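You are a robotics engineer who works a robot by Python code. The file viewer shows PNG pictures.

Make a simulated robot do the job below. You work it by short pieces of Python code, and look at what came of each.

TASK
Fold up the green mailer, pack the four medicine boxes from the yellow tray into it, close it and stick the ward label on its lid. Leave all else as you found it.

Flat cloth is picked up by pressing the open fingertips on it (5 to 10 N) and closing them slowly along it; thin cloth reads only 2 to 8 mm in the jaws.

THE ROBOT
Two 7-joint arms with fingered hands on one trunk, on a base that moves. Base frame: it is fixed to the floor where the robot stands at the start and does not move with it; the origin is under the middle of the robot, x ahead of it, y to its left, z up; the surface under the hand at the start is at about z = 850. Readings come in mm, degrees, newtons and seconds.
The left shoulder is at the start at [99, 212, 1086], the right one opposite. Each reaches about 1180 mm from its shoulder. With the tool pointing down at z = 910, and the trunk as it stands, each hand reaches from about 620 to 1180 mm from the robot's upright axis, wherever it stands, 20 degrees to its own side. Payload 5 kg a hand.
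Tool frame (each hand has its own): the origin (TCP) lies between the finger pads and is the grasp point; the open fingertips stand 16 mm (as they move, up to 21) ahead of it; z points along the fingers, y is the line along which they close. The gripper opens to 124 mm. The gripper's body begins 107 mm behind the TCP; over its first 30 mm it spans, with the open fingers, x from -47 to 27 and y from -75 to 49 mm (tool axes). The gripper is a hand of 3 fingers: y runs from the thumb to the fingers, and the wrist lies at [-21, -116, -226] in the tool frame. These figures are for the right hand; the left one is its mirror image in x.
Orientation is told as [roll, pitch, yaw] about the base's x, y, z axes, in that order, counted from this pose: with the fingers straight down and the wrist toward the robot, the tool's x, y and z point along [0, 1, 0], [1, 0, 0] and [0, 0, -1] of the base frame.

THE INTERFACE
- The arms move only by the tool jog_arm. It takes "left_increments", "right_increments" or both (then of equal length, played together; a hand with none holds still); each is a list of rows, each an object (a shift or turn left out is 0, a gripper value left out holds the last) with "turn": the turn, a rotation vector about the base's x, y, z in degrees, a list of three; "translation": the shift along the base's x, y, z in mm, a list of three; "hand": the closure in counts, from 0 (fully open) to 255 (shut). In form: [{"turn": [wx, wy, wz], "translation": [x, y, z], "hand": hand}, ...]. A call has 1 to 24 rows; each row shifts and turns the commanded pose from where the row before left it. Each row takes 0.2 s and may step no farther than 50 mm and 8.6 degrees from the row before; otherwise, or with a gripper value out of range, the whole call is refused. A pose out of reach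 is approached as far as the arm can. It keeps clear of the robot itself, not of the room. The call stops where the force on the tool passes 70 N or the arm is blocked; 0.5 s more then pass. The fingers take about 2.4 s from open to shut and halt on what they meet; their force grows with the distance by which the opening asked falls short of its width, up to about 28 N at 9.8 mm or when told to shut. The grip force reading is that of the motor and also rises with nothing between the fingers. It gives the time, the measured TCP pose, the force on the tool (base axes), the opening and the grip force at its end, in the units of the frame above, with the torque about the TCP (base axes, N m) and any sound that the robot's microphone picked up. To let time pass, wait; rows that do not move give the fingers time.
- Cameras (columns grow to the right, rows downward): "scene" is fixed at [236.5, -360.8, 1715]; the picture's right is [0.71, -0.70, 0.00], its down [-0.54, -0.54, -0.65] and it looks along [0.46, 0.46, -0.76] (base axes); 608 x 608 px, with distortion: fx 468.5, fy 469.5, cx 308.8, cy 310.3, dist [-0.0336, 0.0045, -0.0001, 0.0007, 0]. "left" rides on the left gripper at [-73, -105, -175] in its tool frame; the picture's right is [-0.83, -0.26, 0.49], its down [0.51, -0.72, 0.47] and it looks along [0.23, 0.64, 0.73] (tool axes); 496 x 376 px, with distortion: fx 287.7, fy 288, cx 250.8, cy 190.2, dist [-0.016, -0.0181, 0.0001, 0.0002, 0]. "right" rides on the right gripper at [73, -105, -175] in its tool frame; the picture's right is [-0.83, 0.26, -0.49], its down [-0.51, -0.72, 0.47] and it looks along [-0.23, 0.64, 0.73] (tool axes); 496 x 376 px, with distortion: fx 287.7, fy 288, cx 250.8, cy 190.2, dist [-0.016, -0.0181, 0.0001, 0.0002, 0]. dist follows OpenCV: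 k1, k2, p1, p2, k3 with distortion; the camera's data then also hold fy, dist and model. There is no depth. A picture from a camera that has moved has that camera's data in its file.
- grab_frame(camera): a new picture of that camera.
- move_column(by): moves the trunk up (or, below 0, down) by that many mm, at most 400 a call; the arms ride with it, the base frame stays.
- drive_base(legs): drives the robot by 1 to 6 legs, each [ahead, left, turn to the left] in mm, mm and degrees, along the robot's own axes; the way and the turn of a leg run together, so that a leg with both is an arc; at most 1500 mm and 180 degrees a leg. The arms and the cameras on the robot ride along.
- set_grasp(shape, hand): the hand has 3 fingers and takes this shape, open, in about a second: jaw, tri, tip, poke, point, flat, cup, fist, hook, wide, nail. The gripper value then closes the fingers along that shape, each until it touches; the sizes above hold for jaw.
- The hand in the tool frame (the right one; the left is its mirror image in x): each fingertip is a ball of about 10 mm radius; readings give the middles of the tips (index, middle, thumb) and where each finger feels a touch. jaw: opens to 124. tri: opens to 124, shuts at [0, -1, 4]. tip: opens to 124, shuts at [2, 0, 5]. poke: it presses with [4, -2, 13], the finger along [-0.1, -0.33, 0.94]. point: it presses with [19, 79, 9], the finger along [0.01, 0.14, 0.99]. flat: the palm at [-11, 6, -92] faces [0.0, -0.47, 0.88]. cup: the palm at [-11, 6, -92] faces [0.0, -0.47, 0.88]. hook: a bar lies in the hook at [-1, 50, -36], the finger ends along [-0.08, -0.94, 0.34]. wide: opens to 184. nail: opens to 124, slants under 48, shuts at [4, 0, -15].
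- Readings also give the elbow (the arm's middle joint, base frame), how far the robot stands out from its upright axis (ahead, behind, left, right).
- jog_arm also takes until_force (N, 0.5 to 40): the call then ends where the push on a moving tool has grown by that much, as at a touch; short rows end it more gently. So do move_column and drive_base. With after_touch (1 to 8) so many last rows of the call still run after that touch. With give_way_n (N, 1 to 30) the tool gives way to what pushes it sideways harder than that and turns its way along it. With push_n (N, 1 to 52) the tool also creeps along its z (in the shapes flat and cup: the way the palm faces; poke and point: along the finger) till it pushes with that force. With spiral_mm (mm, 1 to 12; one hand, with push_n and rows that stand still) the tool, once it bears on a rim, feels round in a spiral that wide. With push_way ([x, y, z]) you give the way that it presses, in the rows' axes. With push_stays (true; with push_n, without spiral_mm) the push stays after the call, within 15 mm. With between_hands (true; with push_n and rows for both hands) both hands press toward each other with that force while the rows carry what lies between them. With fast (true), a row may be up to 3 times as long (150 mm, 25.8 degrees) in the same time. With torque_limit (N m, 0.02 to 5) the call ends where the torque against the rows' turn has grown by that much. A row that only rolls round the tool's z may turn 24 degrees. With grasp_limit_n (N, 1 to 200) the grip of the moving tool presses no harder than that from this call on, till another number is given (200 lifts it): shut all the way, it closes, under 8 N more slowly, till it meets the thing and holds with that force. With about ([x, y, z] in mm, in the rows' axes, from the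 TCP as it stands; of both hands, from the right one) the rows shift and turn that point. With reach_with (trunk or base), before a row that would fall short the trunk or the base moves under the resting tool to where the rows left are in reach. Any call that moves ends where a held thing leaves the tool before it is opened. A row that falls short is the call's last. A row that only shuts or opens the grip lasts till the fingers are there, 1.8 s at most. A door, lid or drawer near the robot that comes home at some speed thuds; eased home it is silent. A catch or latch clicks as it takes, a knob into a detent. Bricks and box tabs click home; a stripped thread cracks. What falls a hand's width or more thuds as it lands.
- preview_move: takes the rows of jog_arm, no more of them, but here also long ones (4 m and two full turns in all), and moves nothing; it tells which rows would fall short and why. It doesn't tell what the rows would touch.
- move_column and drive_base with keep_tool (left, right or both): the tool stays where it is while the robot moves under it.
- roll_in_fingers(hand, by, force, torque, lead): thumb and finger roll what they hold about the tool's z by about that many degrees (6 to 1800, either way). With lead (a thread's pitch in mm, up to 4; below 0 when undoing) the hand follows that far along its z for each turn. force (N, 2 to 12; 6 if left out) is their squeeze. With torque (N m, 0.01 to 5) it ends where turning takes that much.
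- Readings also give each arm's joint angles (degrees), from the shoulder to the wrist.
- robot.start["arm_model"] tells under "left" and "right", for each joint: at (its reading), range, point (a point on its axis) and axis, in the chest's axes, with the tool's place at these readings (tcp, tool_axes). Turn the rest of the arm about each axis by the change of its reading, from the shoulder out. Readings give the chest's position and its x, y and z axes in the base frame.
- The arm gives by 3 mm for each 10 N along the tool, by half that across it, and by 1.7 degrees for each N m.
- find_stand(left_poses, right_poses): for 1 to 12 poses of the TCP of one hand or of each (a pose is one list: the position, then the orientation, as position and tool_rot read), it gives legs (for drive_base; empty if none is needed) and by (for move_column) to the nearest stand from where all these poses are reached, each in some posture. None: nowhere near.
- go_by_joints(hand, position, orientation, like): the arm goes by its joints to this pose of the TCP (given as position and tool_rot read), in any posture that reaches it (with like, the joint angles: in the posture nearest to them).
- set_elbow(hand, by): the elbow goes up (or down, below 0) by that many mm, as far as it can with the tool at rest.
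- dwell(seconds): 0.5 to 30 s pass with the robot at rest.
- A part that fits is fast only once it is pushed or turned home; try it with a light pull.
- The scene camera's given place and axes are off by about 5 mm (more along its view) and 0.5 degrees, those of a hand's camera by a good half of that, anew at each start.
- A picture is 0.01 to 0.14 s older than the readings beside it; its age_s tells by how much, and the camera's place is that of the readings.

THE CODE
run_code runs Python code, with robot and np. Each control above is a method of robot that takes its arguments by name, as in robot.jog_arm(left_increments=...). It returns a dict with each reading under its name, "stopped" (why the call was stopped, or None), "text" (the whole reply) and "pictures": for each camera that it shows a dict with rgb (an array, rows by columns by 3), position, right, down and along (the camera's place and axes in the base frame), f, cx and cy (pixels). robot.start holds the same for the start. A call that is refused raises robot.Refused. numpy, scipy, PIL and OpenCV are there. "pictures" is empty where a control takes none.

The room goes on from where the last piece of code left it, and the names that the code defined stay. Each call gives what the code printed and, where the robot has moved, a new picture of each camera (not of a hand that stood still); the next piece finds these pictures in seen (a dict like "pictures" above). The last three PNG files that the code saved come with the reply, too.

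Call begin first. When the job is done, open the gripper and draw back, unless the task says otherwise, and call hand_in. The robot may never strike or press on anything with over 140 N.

Request:
begin()

```text
The code runs in /workdir/runs/start0.
clock: 0.0
left_position: [524.8, 432.1, 1112.6]
left_tool_rot: [0.0, 0.0, 0.1]
left_ft_force: [0.1, -0.1, -0.9]
left_wrist_torque: [-0.02, -0.01, -0.03]
left_width: 123.7
left_grasp_force: 0.1
left_shape: jaw
left_fingertips: [[-8.8, 70.8, 3.4], [15.9, 70.8, 5.0], [-0.4, -71.6, 2.3]]
left_joint angles: [47.5, 87.4, 29.0, 128.2, 90.2, -94.0, 37.0]
left_elbow: [131.2, 690.6, 1084.1]
right_position: [680.7, -133.3, 1051.2]
right_tool_rot: [0.0, 0.0, 0.0]
right_ft_force: [-0.3, 0.3, 0.3]
right_wrist_torque: [0.01, -0.01, 0.04]
right_width: 123.8
right_grasp_force: 0.0
right_shape: jaw
right_fingertips: [[9.3, 70.5, 4.3], [-16.0, 71.6, 4.2], [-0.4, -71.6, 1.5]]
right_joint angles: [109.5, 38.4, -42.3, 122.5, 58.2, -115.2, 59.3]
right_elbow: [478.0, -492.4, 1000.1]
trunk travel left (down, up): [-275.0, 288.0]
robot x, y, heading: [-1.9, 0.1, -0.0]
stands out: [776.0, 297.0, 773.0, 583.0]
chest position: [82.3, -0.2, 1097.8]
chest axes: [[0.8074, 0.0, -0.59], [0.0, 1.0, 0.0], [0.59, 0.0, 0.8074]]
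at 0 s; pictures: scene, right, left
```

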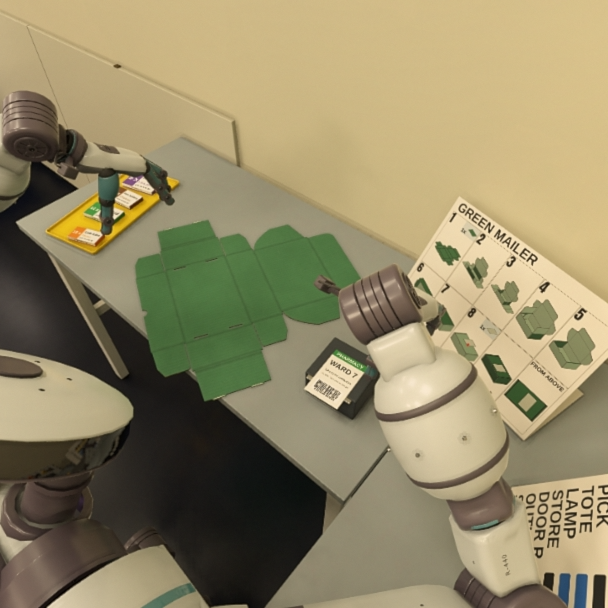

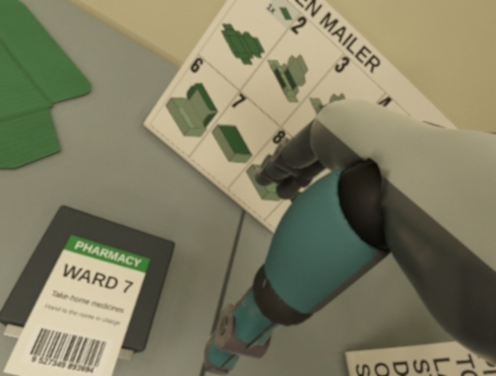

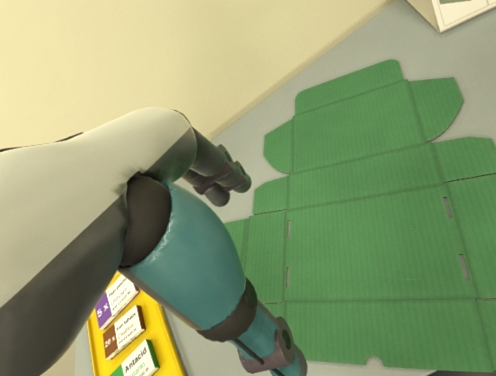

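```python
from PIL import Image
import cv2, os
print(robot.start.keys())
print(robot.start['arm_model'])
P=robot.start['pictures']
for k,v in P.items():
    print(k,{a:b for a,b in v.items() if a!='rgb'})
def save(img,name,scale=1,crop=None):
    im=Image.fromarray(np.asarray(img).astype(np.uint8))
    if crop: im=im.crop(crop)
    if scale!=1: im=im.resize((int(im.width*scale),int(im.height*scale)),Image.LANCZOS)
    im.save(name)
save(P['scene']['rgb'],'a.png',4,(390,180,608,450))
save(P['scene']['rgb'],'b.png',3,(30,150,400,430))
```

```text
dict_keys(['stopped', 'text', 'clock', 'left_position', 'left_tool_rot', 'left_ft_force', 'left_wrist_torque', 'left_width', 'left_grasp_force', 'left_shape', 'left_fingertips', 'left_joint angles', 'left_elbow', 'right_position', 'right_tool_rot', 'right_ft_force', 'right_wrist_torque', 'right_width', 'right_grasp_force', 'right_shape', 'right_fingertips', 'right_joint angles', 'right_elbow', 'trunk travel left (down, up)', 'robot x, y, heading', 'stands out', 'chest position', 'chest axes', 'pictures', 'arm_model'])
{'left': {'at': [47.46, 87.36, 29.0, 128.18, 90.15, -94.05, 36.98], 'range': [[-66.0, 170.0], [-23.0, 147.0], [-147.0, 147.0], [2.0, 144.0], [-164.0, 164.0], [-115.0, 115.0], [-172.0, 172.0]], 'point': [[20.0, 127.9, 0.0], [20.0, 211.7, 0.0], [24.9, 355.1, -4.5], [44.7, 690.4, 20.0], [73.9, 634.3, 151.4], [122.9, 454.2, 386.5], [175.6, 454.2, 370.6]], 'axis': [[0.0, -1.0, 0.0], [0.6761, 0.0, 0.7368], [-0.034, -0.9989, 0.0312], [0.9715, -0.0403, -0.2335], [-0.1633, 0.5999, -0.7832], [-0.1742, -0.7989, -0.5756], [-0.9571, 0.0, 0.2897]], 'slides': [False, False, False, False, False, False, False], 'tcp': [349.5, 432.8, 272.8], 'tool_axes': [[0.0, 1.0, -0.0001], [0.8074, 0.0001, 0.5901], [0.5901, 0.0, -0.8074]]}, 'right':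 {'at': [109.5, 38.44, -42.25, 122.47, 58.18, -115.17, 59.3], 'range': [[-66.0, 170.0], [-23.0, 147.0], [-147.0, 147.0], [2.0, 144.0], [-164.0, 164.0], [-115.0, 115.0], [-172.0, 172.0]], 'point': [[20.0, -128.0, 0.0], [20.0, -211.7, 0.0], [126.0, -301.0, 37.5], [378.5, -490.2, 155.1], [365.2, -389.0, 259.2], [283.4, -155.3, 429.1], [336.0, -155.3, 413.2]], 'axis': [[0.0, -1.0, 0.0], [0.3338, 0.0, -0.9427], [0.7384, -0.6217, 0.2614], [-0.6582, -0.5798, 0.4802], [-0.2724, 0.7781, 0.566], [0.2494, -0.511, 0.8226], [0.9569, -0.0003, -0.2903]], 'slides': [False, False, False, False, False, False, False], 'tcp': [509.9, -134.0, 315.3], 'tool_axes': [[0.0004, 1.0, 0.0005], [0.8077, -0.0006, 0.5895], [0.5895, 0.0001, -0.8077]]}}
scene {'position': array([ 236.5, -360.8, 1715. ]), 'right': array([ 0.7111, -0.7031,  0.    ]), 'down': array([-0.5354, -0.5415, -0.6482]), 'along': array([ 0.4557,  0.4609, -0.7615]), 'f': 468.5, 'cx': 308.8, 'cy': 310.3, 'fy': 469.5, 'dist': array([-0.0336,  0.0045, -0.0001,  0.0007,  0.    ]), 'model': 'radial', 'age_s': 0.045}
right {'position': array([ 575.4,  -61.3, 1227.1]), 'right': array([ 0.2599, -0.8316,  0.4909]), 'down': array([-0.7238, -0.5043, -0.471 ]), 'along': array([ 0.6392, -0.2328, -0.733 ]), 'f': 287.7, 'cx': 250.8, 'cy': 190.2, 'fy': 288.0, 'dist': array([-0.016 , -0.0181,  0.0001,  0.0002,  0.    ]), 'model': 'radial', 'age_s': 0.042}
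left {'position': array([ 421.9,  358.7, 1287.1]), 'right': array([-0.2621, -0.8306, -0.4915]), 'down': array([-0.7219,  0.5067, -0.4713]), 'along': array([ 0.6405,  0.2312, -0.7323]), 'f': 287.7, 'cx': 250.8, 'cy': 190.2, 'fy': 288.0, 'dist': array([-0.016 , -0.0181,  0.0001,  0.0002,  0.    ]), 'model': 'radial', 'age_s': 0.032}
at 0 s; pictures: a.png, b.png
```

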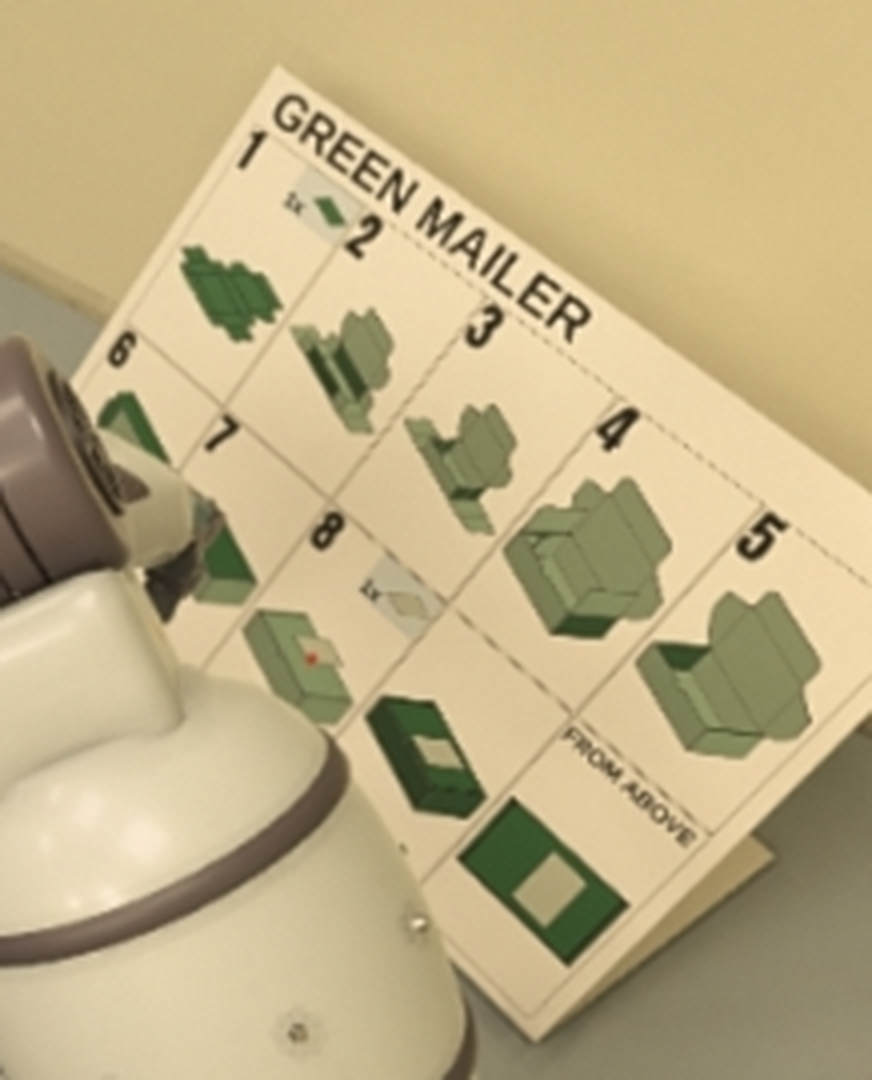

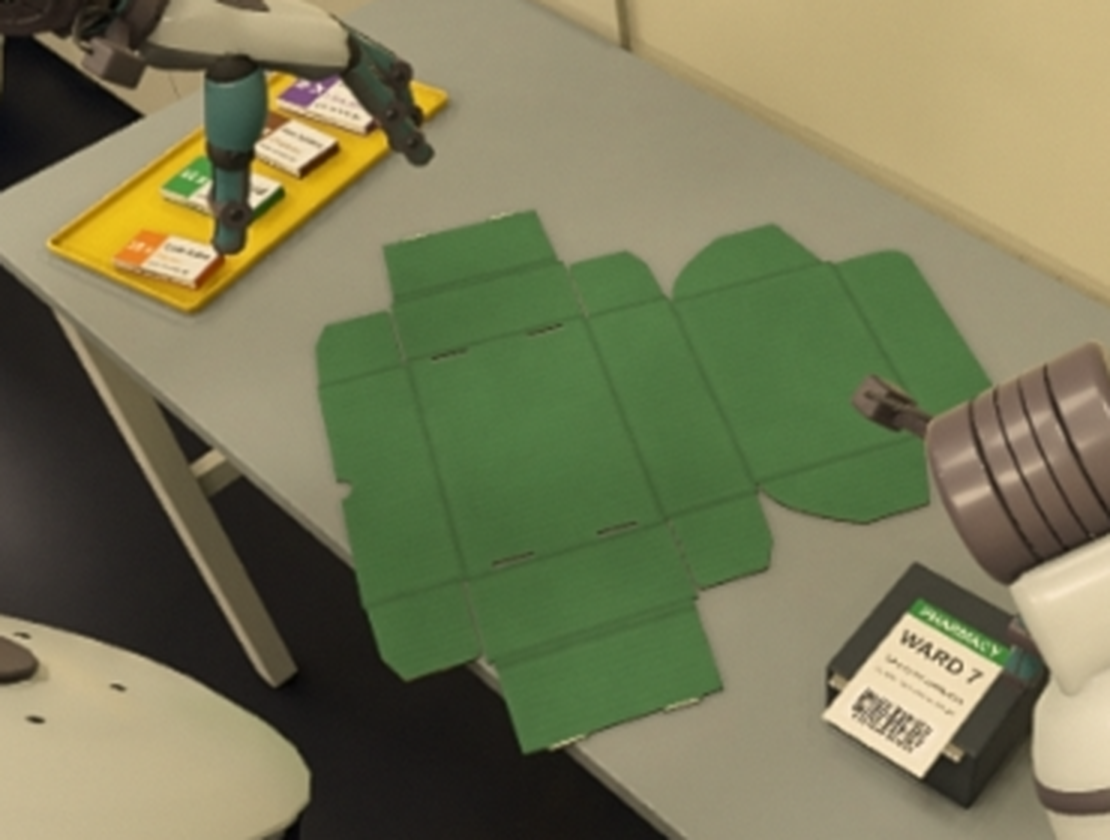

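```python
from scipy.spatial.transform import Rotation as Rot
np.set_printoptions(precision=1,suppress=True,linewidth=150)
def Kmat(p): return np.array([[p['f'],0,p['cx']],[0,p.get('fy',p['f']),p['cy']],[0,0,1]])
def Rcam(p):
    R=np.array([p['right'],p['down'],p['along']],float)
    u,s,vt=np.linalg.svd(R); return u@vt
def ray(p,uv):
    n=cv2.undistortPoints(np.array([[uv]],float),Kmat(p),np.array(p['dist'],float))[0,0]
    d=Rcam(p).T@np.array([n[0],n[1],1]); return d/np.linalg.norm(d)
def onz(p,uv,z):
    d=ray(p,uv); o=np.array(p['position'],float); return o+d*(z-o[2])/d[2]
def proj(p,X):
    X=np.atleast_2d(np.array(X,float))
    Xc=(X-np.array(p['position']))@Rcam(p).T
    uv,_=cv2.projectPoints(Xc.reshape(-1,1,3),np.zeros(3),np.zeros(3),Kmat(p),np.array(p['dist'],float))
    return uv.reshape(-1,2)
def tri(obs):
    A=np.zeros((3,3));b=np.zeros(3)
    for p,uv in obs:
        d=ray(p,uv);M=np.eye(3)-np.outer(d,d);A+=M;b+=M@np.array(p['position'],float)
    X=np.linalg.solve(A,b)
    return X,[float(np.linalg.norm(np.cross(ray(p,uv),X-np.array(p['position'])))) for p,uv in obs]
def ortho(p,z,x0,x1,y0,y1,s=2,grid=50,name=None):
    # picture up = +x, left = +y
    H=int((x1-x0)*s);W=int((y1-y0)*s)
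    xs=x1-(np.arange(H)+.5)/s; ys=y1-(np.arange(W)+.5)/s
    Y,X=np.meshgrid(ys,xs)
    pts=np.stack([X.ravel(),Y.ravel(),np.full(X.size,z)],1)
    Xc=(pts-np.array(p['position']))@Rcam(p).T
    a=Xc[:,0]/Xc[:,2];b=Xc[:,1]/Xc[:,2];r2=a*a+b*b
    k1,k2,p1,p2,k3=p['dist'];f=1+k1*r2+k2*r2*r2
    u=p['f']*(a*f+2*p1*a*b+p2*(r2+2*a*a))+p['cx'];v=p['fy']*(b*f+p1*(r2+2*b*b)+2*p2*a*b)+p['cy']
    bad=(Xc[:,2]<1)|(r2>2.0);u[bad]=-10
    im=cv2.remap(np.ascontiguousarray(p['rgb']),u.reshape(H,W).astype(np.float32),v.reshape(H,W).astype(np.float32),cv2.INTER_CUBIC)
    if grid:
        ov=im.copy()
        for x in np.arange(np.ceil(x0/grid)*grid,x1,grid):
            r=int((x1-x)*s);cv2.line(ov,(0,r),(W,r),(255,255,255),1)
        for y in np.arange(np.ceil(y0/grid)*grid,y1,grid):
            c=int((y1-y)*s);cv2.line(ov,(c,0),(c,H),(255,255,255),1)
        im=cv2.addWeighted(im,.75,ov,.25,0)
        for x in np.arange(np.ceil(x0/grid)*grid,x1,grid):
            r=int((x1-x)*s);cv2.putText(im,str(int(x)),(2,r-2),0,.4,(255,0,0),1)
        for y in np.arange(np.ceil(y0/grid)*grid,y1,grid):
            c=int((y1-y)*s);cv2.putText(im,str(int(y)),(c+2,12),0,.4,(255,0,0),1)
    if name: Image.fromarray(im).save(name)
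    return im
ortho(P['scene'],850,350,1150,-450,850,1,50,'a.png')
ortho(P['left'],850,400,1050,-100,600,1.5,50,'b.png')
print(tri([(P['scene'],(30+342/3,150+488/3)),(P['left'],(374,359))]))
```

```text
(array([456.5, 416.2, 874.5]), [1.673894417076449, 1.6738944170764816])
at 0 s; pictures: a.png, b.png
```

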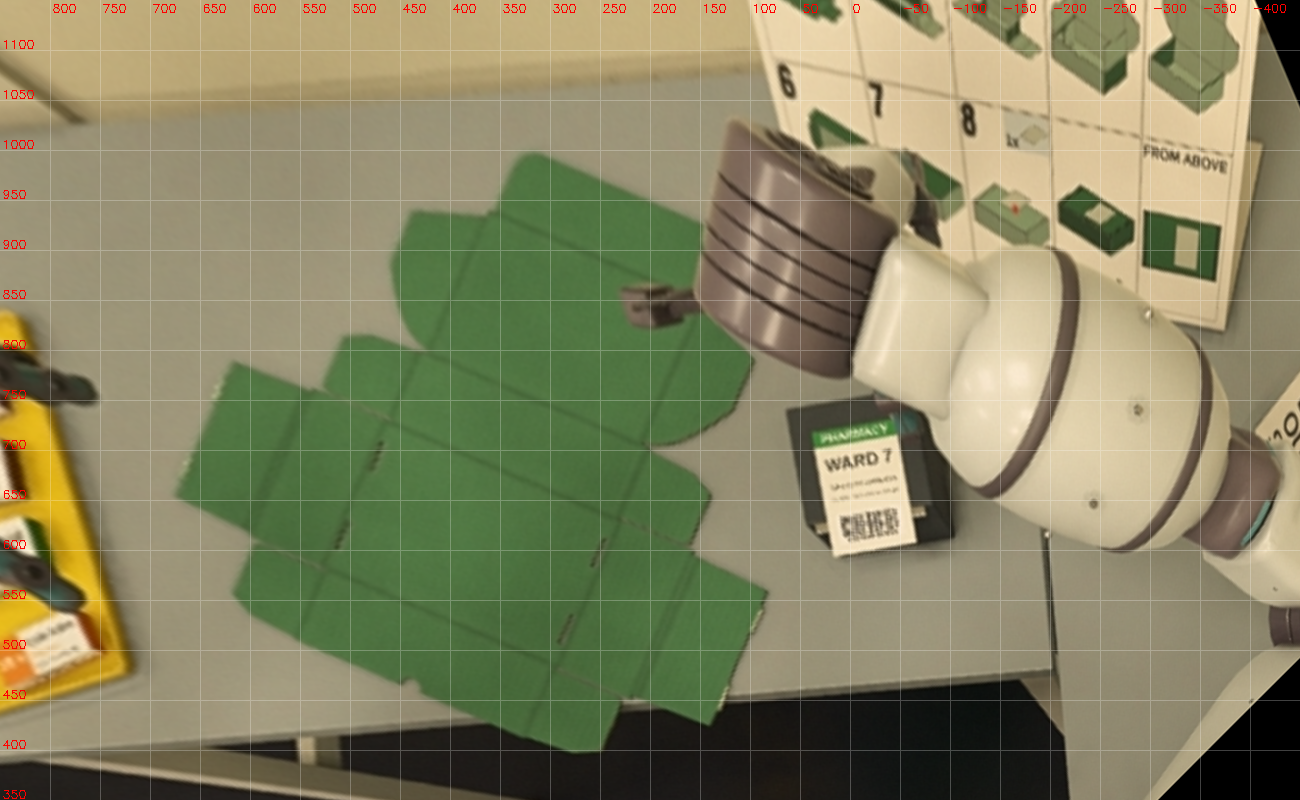

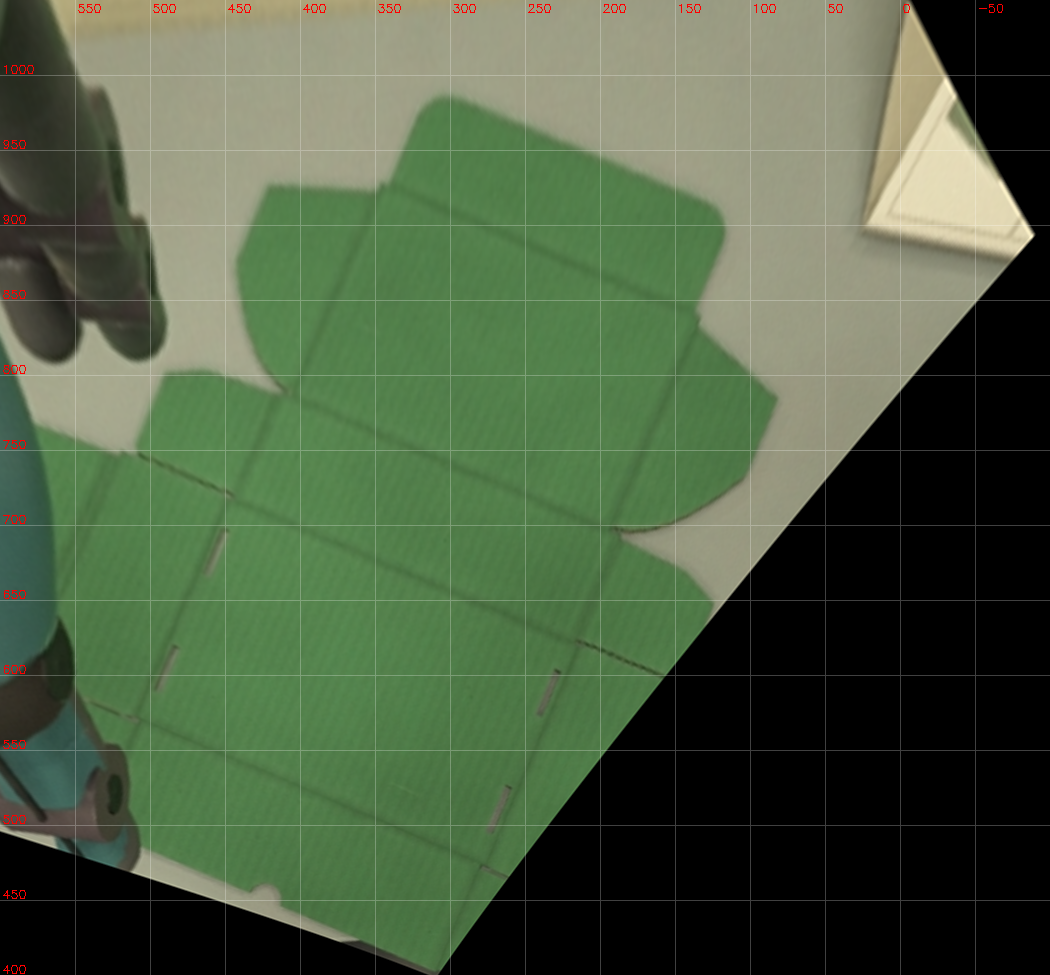

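```python
def o2p(p,z,x,y): return proj(p,[x,y,z])[0]
S,Lc=P['scene'],P['left']
pairs=[((800,421),(790,408)),((704,205),(697,192)),((730,462),(719,444)),((582,529),(570,508)),((483,292),(473,278)),((628,230),(623,214)),((939,438),(926,421))]
for a,b in pairs:
    print(tri([(S,o2p(S,850,*a)),(Lc,o2p(Lc,850,*b))]))
R0=np.array([[0,1,0],[1,0,0],[0,0,-1]],float).T
def rpy2R(r): return Rot.from_euler('xyz',r,degrees=True).as_matrix()@R0
def R2rpy(R): return Rot.from_matrix(R@R0.T).as_euler('xyz',degrees=True)
st=dict(robot.start)
def upd(r):
    for k,v in r.items():
        if k!='pictures': st[k]=v
    return r
def pos(h): return np.array(st[h+'_position'],float)
def rot(h): return rpy2R(st[h+'_tool_rot'])
print(robot.start['text'][:200])
r=robot.preview_move(right_increments=[{'translation':[0,-100,50]}]);print(r['text'])
```

```text
(array([787.7, 408.1, 860.2]), [4.876011623286839, 4.87601162328681])
(array([693.8, 196. , 861.6]), [3.4755563200811177, 3.475556320081136])
(array([713.9, 441.9, 867.3]), [5.5117539783378025, 5.511753978337597])
(array([565.3, 498.2, 878.9]), [4.831093224863809, 4.831093224863766])
(array([474.8, 280.2, 865.9]), [3.649412830867918, 3.6494128308677944])
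(array([618.5, 218.8, 865.4]), [2.32684358562885, 2.3268435856286165])
(array([922.4, 421.7, 861.1]), [6.252232812417706, 6.252232812418097])
clock: 0.0
left_position: [524.8, 432.1, 1112.6]
left_tool_rot: [0.0, 0.0, 0.1]
left_ft_force: [0.1, -0.1, -0.9]
left_wrist_torque: [-0.02, -0.01, -0.03]
left_width: 123.7
left_grasp_force: 0.1
left_s
every row is in reach
right fingertips at the last pose, as now bent (base frame): [[752.0, -225.0, 1098.0], [752.0, -250.0, 1097.0], [608.0, -234.0, 1100.0]]
at 0 s; pictures: scene
```

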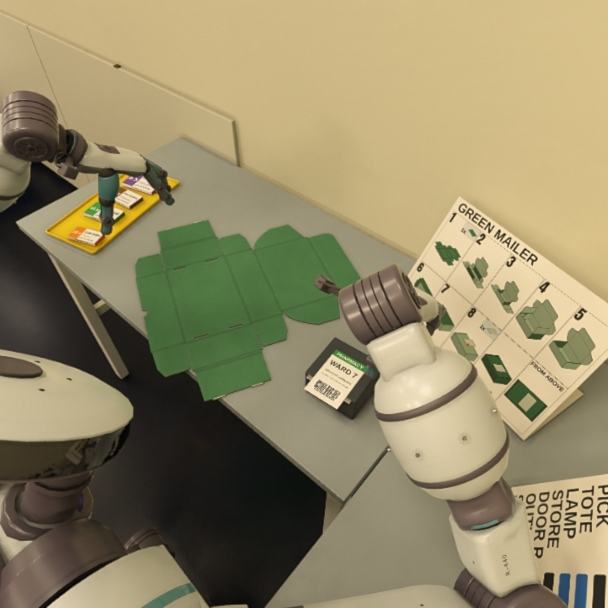

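```python
def rows_to(h,p=None,R=None,step=40,astep=7,hand=None,p0=None,Rs=None,nmin=1):
    p0=pos(h) if p0 is None else np.array(p0,float); Rs=rot(h) if Rs is None else Rs
    p=p0 if p is None else np.array(p,float); R=Rs if R is None else R
    d=p-p0; w=Rot.from_matrix(R@Rs.T).as_rotvec(degrees=True)
    n=int(max(nmin,np.ceil(np.linalg.norm(d)/step),np.ceil(np.linalg.norm(w)/astep)))
    rows=[{'translation':(d/n).tolist(),'turn':(w/n).tolist()} for i in range(n)]
    if hand is not None:
        for r in rows: r['hand']=int(hand)
    return rows
def brief(r,hs=('left','right')):
    s=''
    for h in hs:
        if h+'_position' in r:
            s+=f"{h}: p{np.array(r[h+'_position'])} r{np.array(r[h+'_tool_rot'])} F{np.array(r[h+'_ft_force'])} w{r[h+'_width']} g{r[h+'_grasp_force']} | "
    if r.get('stopped'): s+=' STOP:'+str(r['stopped'])
    for k in r:
        if 'sound' in k or 'touch' in k: s+=f' {k}:{r[k]}'
    print(s)
def jog(h,rows,quiet=False,**kw):
    r=None
    for i in range(0,len(rows),24):
        r=upd(robot.jog_arm(**{h+'_increments':rows[i:i+24]},**kw))
        if r['stopped']: break
    if not quiet: brief(r,(h,))
    return r
def move(h,p=None,R=None,step=40,astep=7,hand=None,quiet=False,**kw):
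    if R is not None and np.shape(R)==(3,): R=rpy2R(R)
    return jog(h,rows_to(h,p,R,step,astep,hand),quiet,**kw)
def grab(c):
    r=robot.grab_frame(camera=c); return r['pictures'][c]
r=move('right',[740,-250,1020])
print(r['text'])
c1=grab('right');save(c1['rgb'],'a.png',2.5)
r=move('right',[730,-400,1020])
c2=grab('right');save(c2['rgb'],'b.png',2.5)
```

```text
right: p[ 739.4 -250.5 1021. ] r[0.  0.1 0. ] F[ 0.8 -0.4  0.9] w123.6 g0.0 | 
clock: 1.4
left_position: [524.7, 432.5, 1112.4]
left_tool_rot: [0.0, 0.0, 0.1]
left_ft_force: [-0.4, 0.6, 0.2]
left_wrist_torque: [0.0, 0.01, -0.03]
left_width: 123.7
left_grasp_force: 0.0
left_shape: jaw
left_fingertips: [[-8.8, 70.8, 3.4], [15.9, 70.8, 5.0], [-0.4, -71.6, 2.3]]
left_joint angles: [47.6, 87.5, 29.1, 128.1, 90.3, -94.0, 37.0]
left_elbow: [131.2, 690.6, 1084.1]
right_position: [739.4, -250.5, 1021.0]
right_tool_rot: [0.0, 0.1, 0.0]
right_ft_force: [0.8, -0.4, 0.9]
right_wrist_torque: [0.01, 0.0, 0.0]
right_width: 123.6
right_grasp_force: 0.0
right_shape: jaw
right_fingertips: [[9.3, 70.5, 4.3], [-16.0, 71.6, 4.2], [-0.4, -71.6, 1.5]]
right_joint angles: [111.1, 54.4, -49.4, 115.6, 63.0, -96.9, 49.2]
right_elbow: [395.7, -584.7, 1030.6]
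right joints allow a turn about the tool's z of: [130.0, -210.0]
trunk travel left (down, up): [-275.0, 288.0]
robot x, y, heading: [-1.9, 0.1, -0.0]
stands out: [834.0, 297.0, 773.0, 679.0]
chest position: [83.6, -0.6, 1097.4]
chest axes: [[0.8066, -0.0002, -0.591], [0.0, 1.0, -0.0004], [0.591, 0.0004, 0.8066]]
right: p[ 730.  -400.3 1019.5] r[0.  0.1 0. ] F[ 0.8 -0.5 -0.3] w123.6 g0.2 |
at 3 s; pictures: scene, right, a.png, b.png
```

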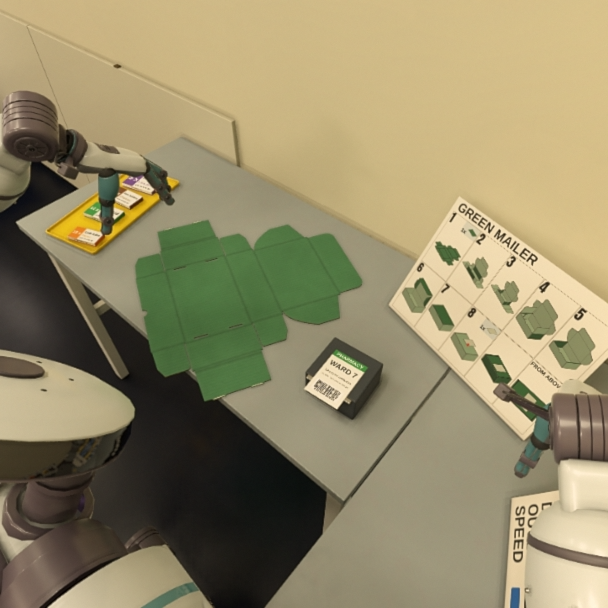

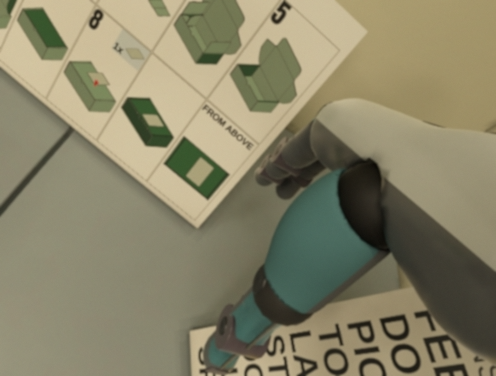

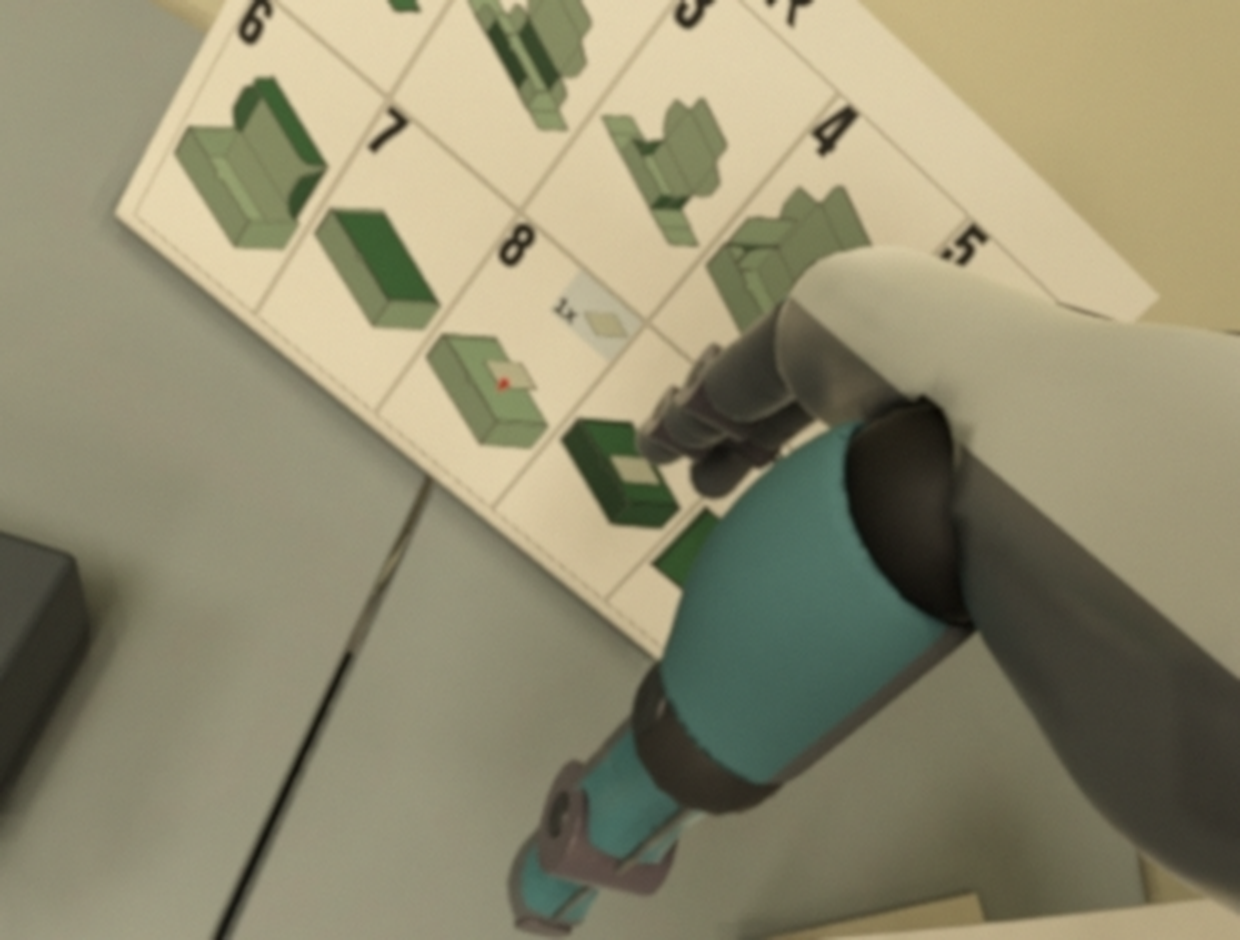

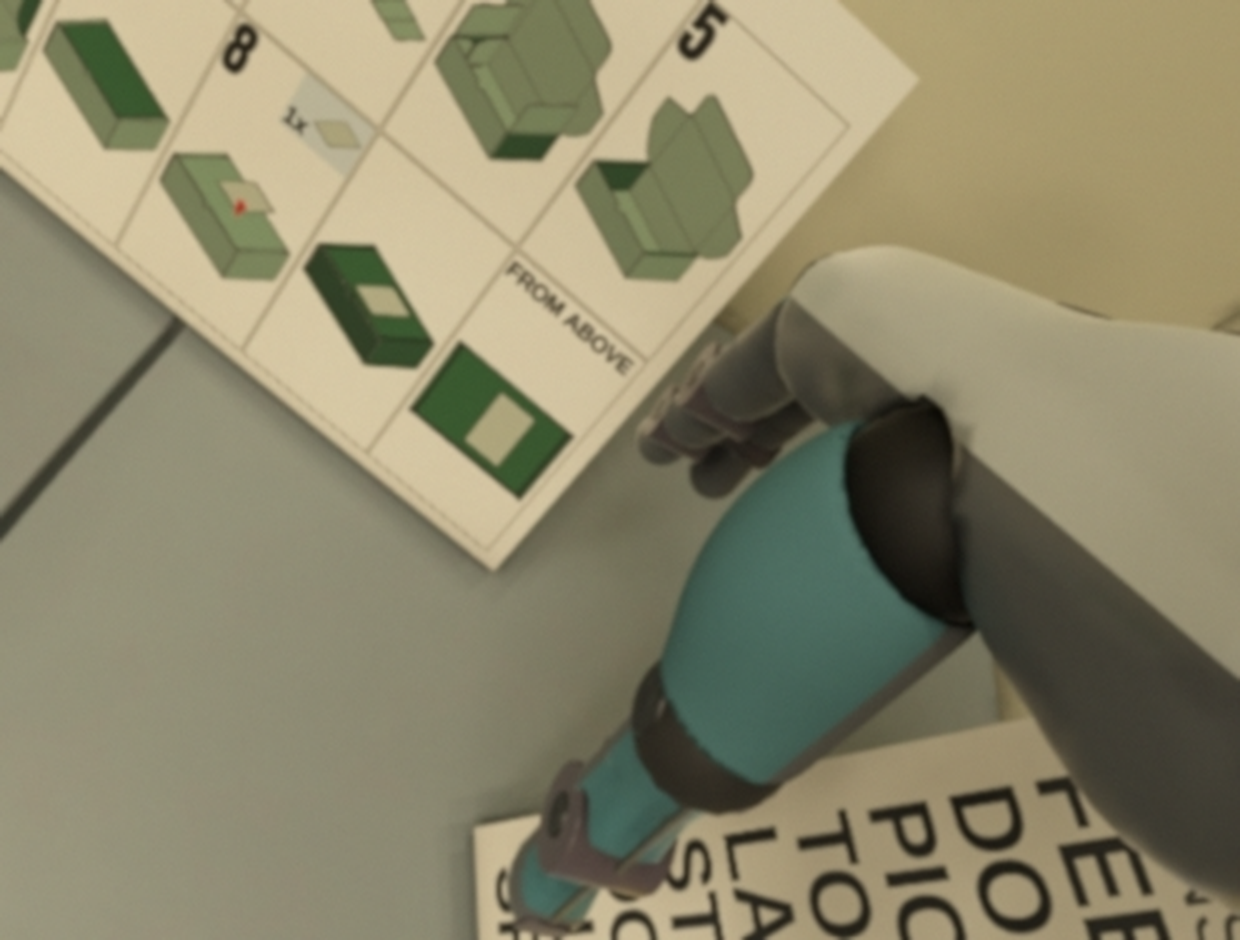

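```python
s1=seen['scene']
print('sign corner',tri([(s1,(512,498)),(c2,(190,330.5))]))
print('card BR',tri([(s1,(524,440)),(c2,(197.5,228.5))]))
print('card BL',tri([(s1,(389,305)),(c1,(46,85.5))]))
print('card TR',tri([(c1,(463.5,118.5)),(c2,(367.5,31.5))]))
r=move('right',[730,-250,1060])
r=move('right',[790,-200,1090])
c3=grab('right');save(c3['rgb'],'a.png',2.5)
```

```text
sign corner (array([ 692.9, -417.4,  870.5]), [2.6344653042354187, 2.6344653042353268])
card BR (array([ 789.4, -375.3,  898. ]), [1.4963868483335616, 1.4963868483338834])
card BL (array([918.1,  44.3, 833.1]), [0.6533286026494269, 0.6533286026492208])
card TR (array([ 964.2, -413.4, 1116.5]), [0.08465896876419575, 0.08465896876448102])
right: p[ 730.3 -248.9 1060. ] r[-0.3  0.   0. ] F[0.2 0.3 0.4] w123.6 g0.0 | 
right: p[ 790.4 -200.5 1090. ] r[ 0.   0.3 -0.1] F[-0.3  0.6 -0.3] w123.7 g0.1 |
at 5 s; pictures: scene, right, a.png
```

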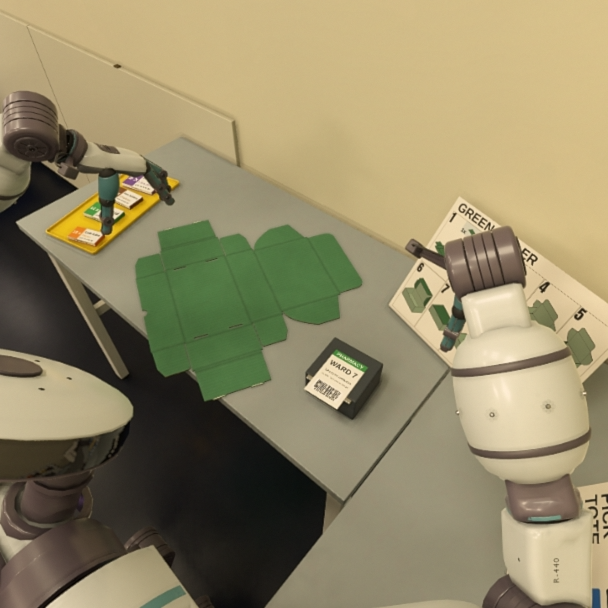

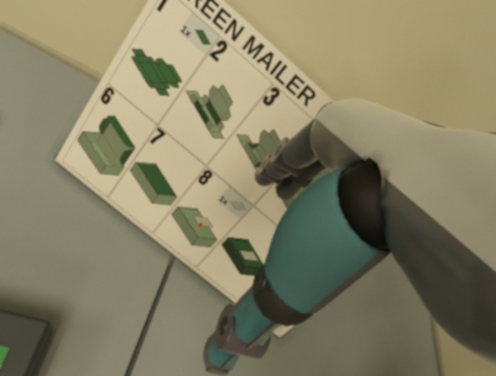

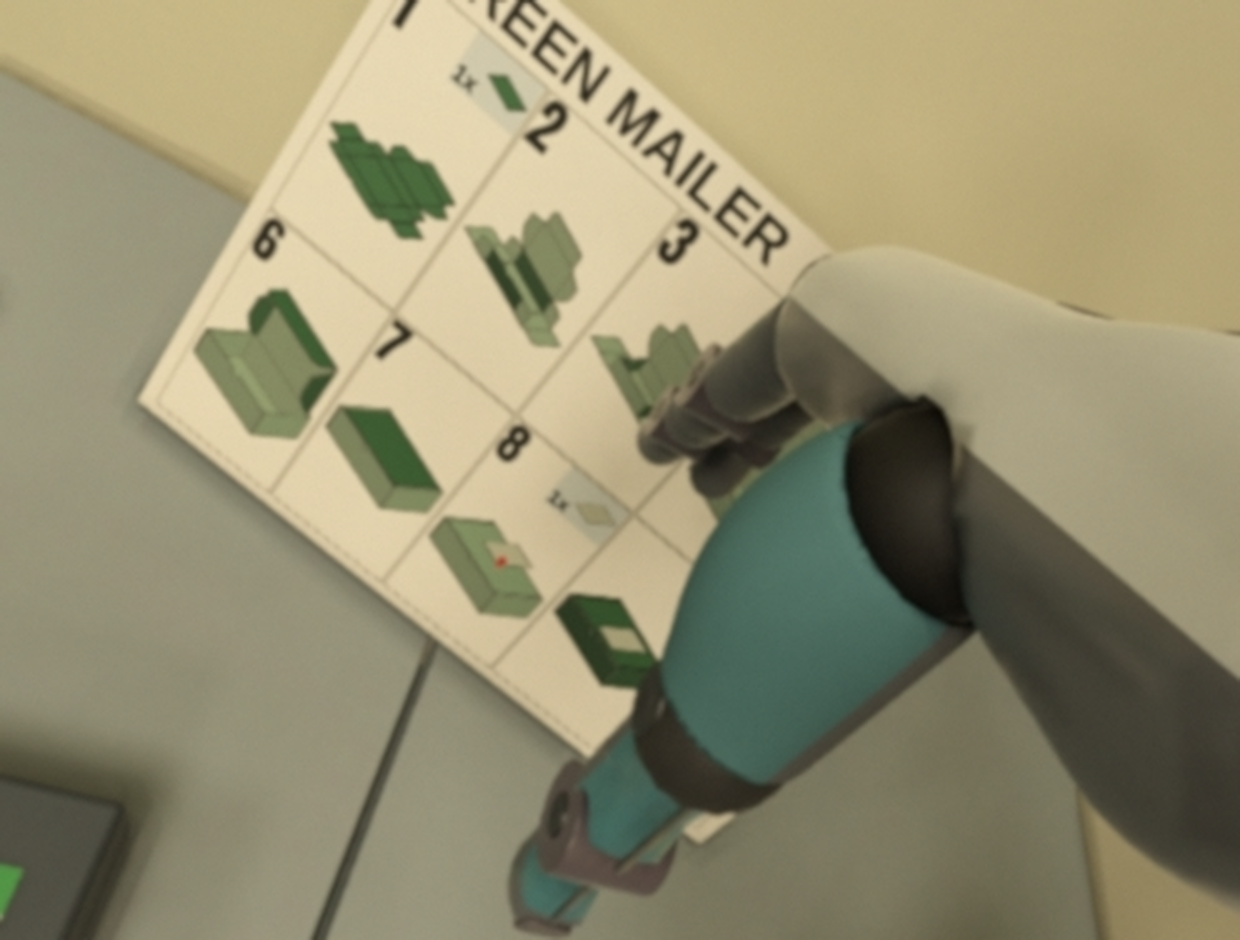

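```python
BL,_=tri([(c3,(55.5,159.5)),(c1,(46,85.5)),(P['right'],(143.5,125))]);print(BL,_)
BR,_=tri([(c3,(279,337)),(c2,(197.5,228.5))]);print(BR,_)
TR=np.array([964.2,-413.4,1116.5])
def plane_view(p,O,U,V,w,h,s):
    a=(np.arange(int(w*s))+.5)/s;b=h-(np.arange(int(h*s))+.5)/s
    A,B=np.meshgrid(a,b)
    pts=O+A.ravel()[:,None]*U+B.ravel()[:,None]*V
    uv=proj(p,pts).astype(np.float32)
    return cv2.remap(np.ascontiguousarray(p['rgb']),uv[:,0].reshape(A.shape),uv[:,1].reshape(A.shape),cv2.INTER_CUBIC)
U=(BR-BL);wd=np.linalg.norm(U);U/=wd;V=TR-BR;V-=U*(V@U);ht=np.linalg.norm(V);V/=ht
print(wd,ht)
save(plane_view(c1,BL,U,V,wd,ht,3),'a.png');save(plane_view(c2,BL,U,V,wd,ht,3),'b.png');save(plane_view(c3,BL,U,V,wd,ht,3),'c.png')
```

```text
[897.9  28.1 858.7] [1.5690434778117774, 0.7377657326584803, 1.5837427687050931]
[ 816.6 -383.7  851.8] [0.052168618535655006, 0.05216861853560066]
419.84419600160635 304.5040358799195
at 5 s; pictures: a.png, b.png, c.png
```

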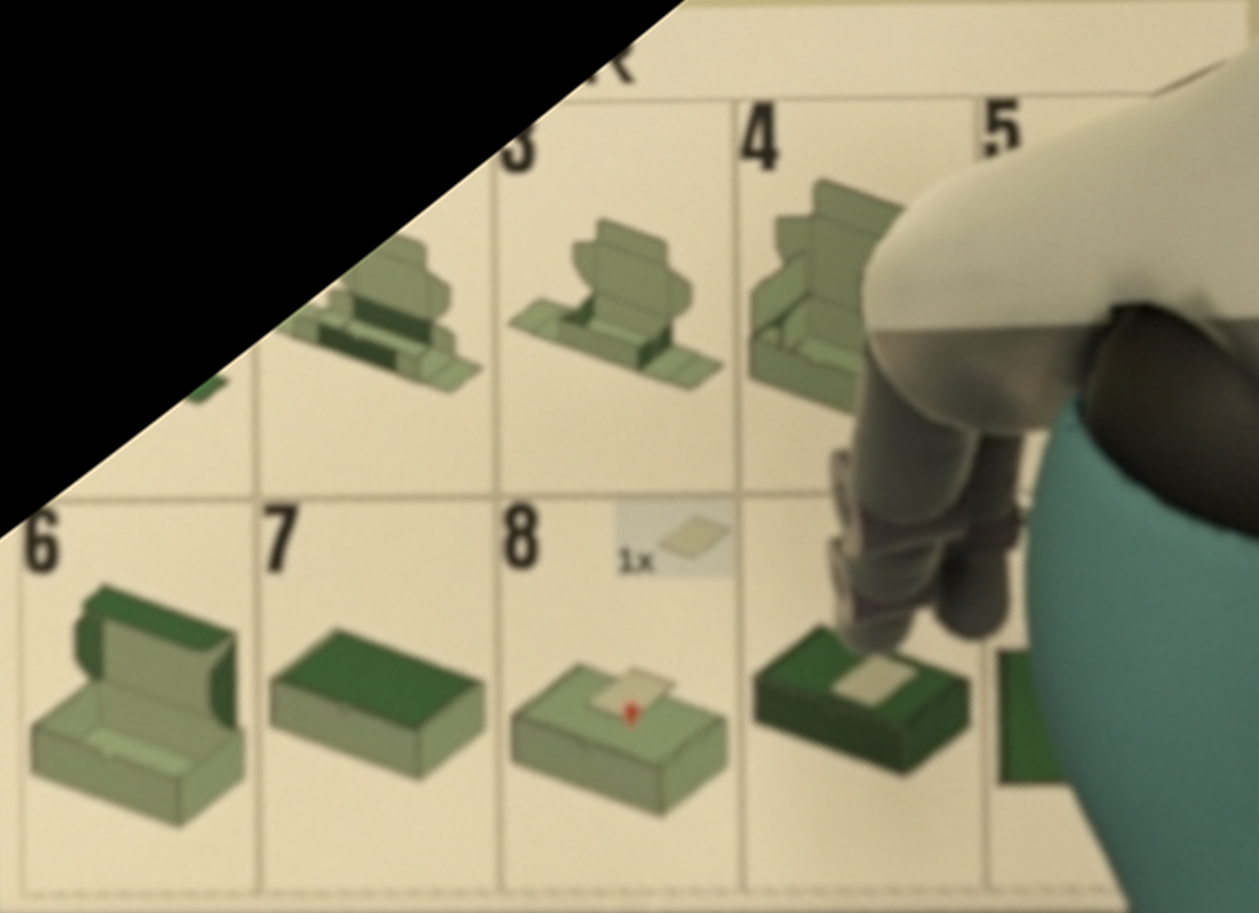

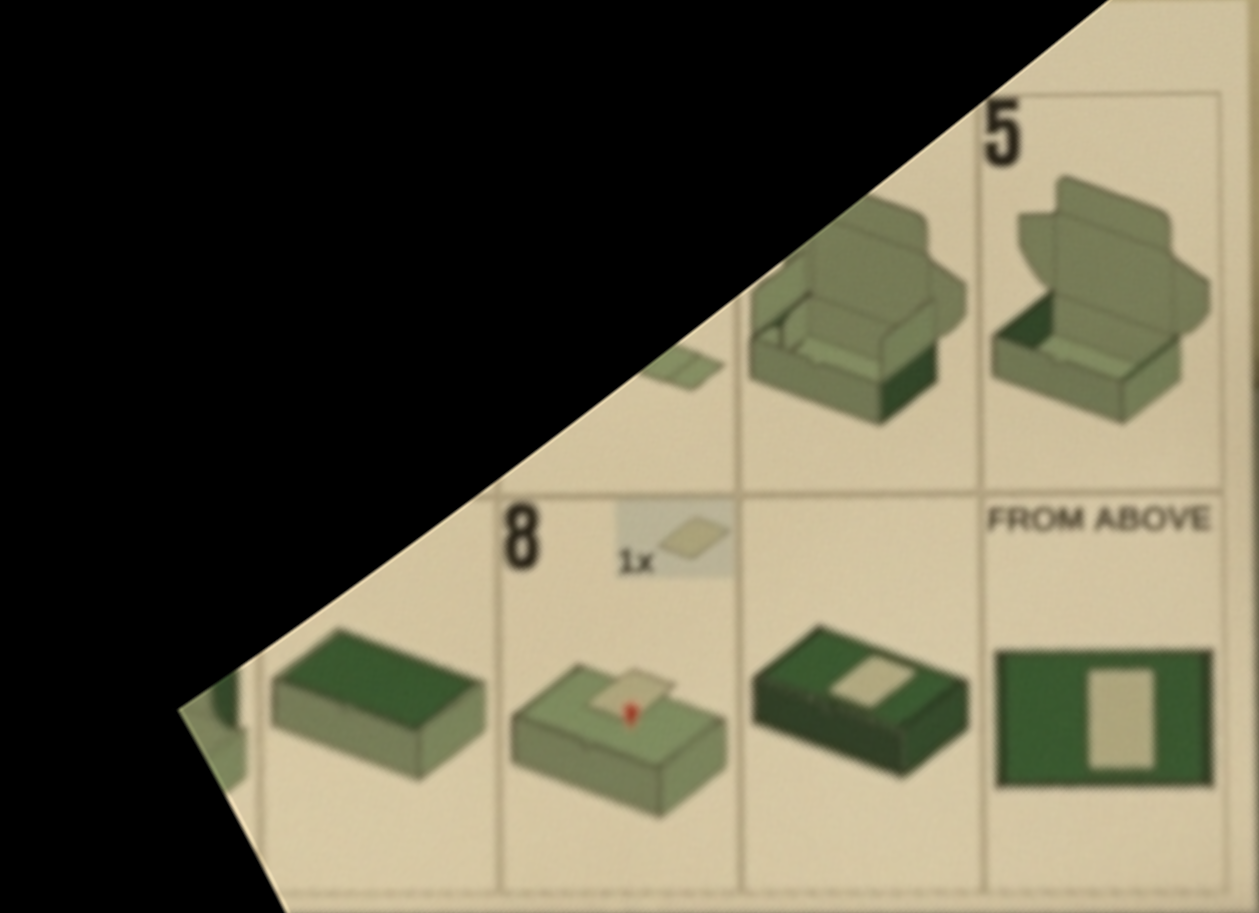

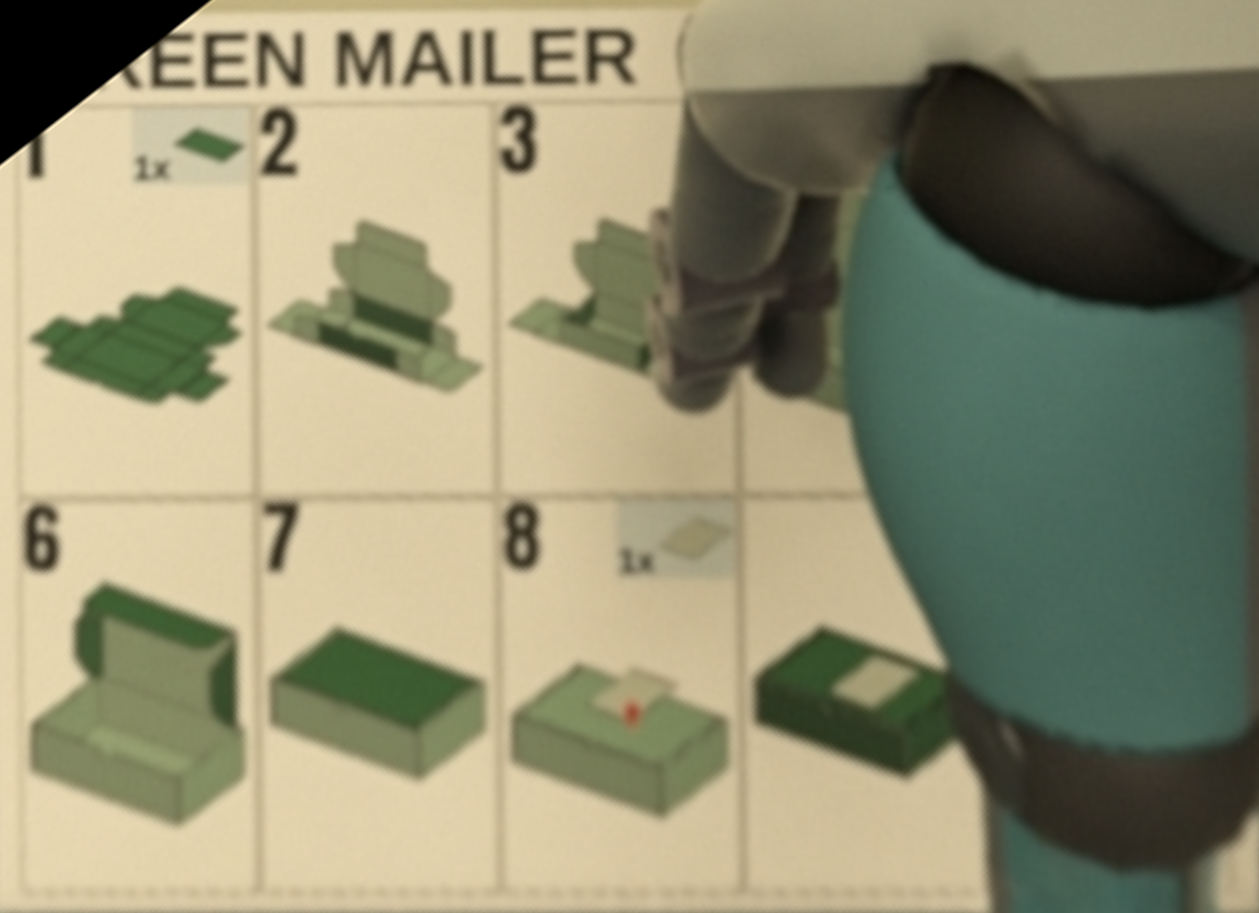

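```python
import time
r=move('right',[680,-150,1100])
for uv in [(447,372),(344,502),(268,608),(17,225),(184,138),(237,166),(120,287)]:
    print(uv,onz(s1,uv,853))
ortho(s1,853,0,1200,-500,1200,0.7,100,'a.png')
```

```text
right: p[ 679.3 -149.9 1099.4] r[0. 0. 0.] F[-0.1  0.9  0.2] w123.7 g0.0 | 
(447, 372) [ 842.6 -176.   853. ]
(344, 502) [ 479.3 -205.2  853. ]
(268, 608) [ 272.  -232.7  853. ]
(17, 225) [377.1 989.  853. ]
(184, 138) [1000.7 1042.7  853. ]
(237, 166) [1021.7  769.6  853. ]
(120, 287) [465.9 553.1 853. ]
at 7 s; pictures: scene, right, a.png
```

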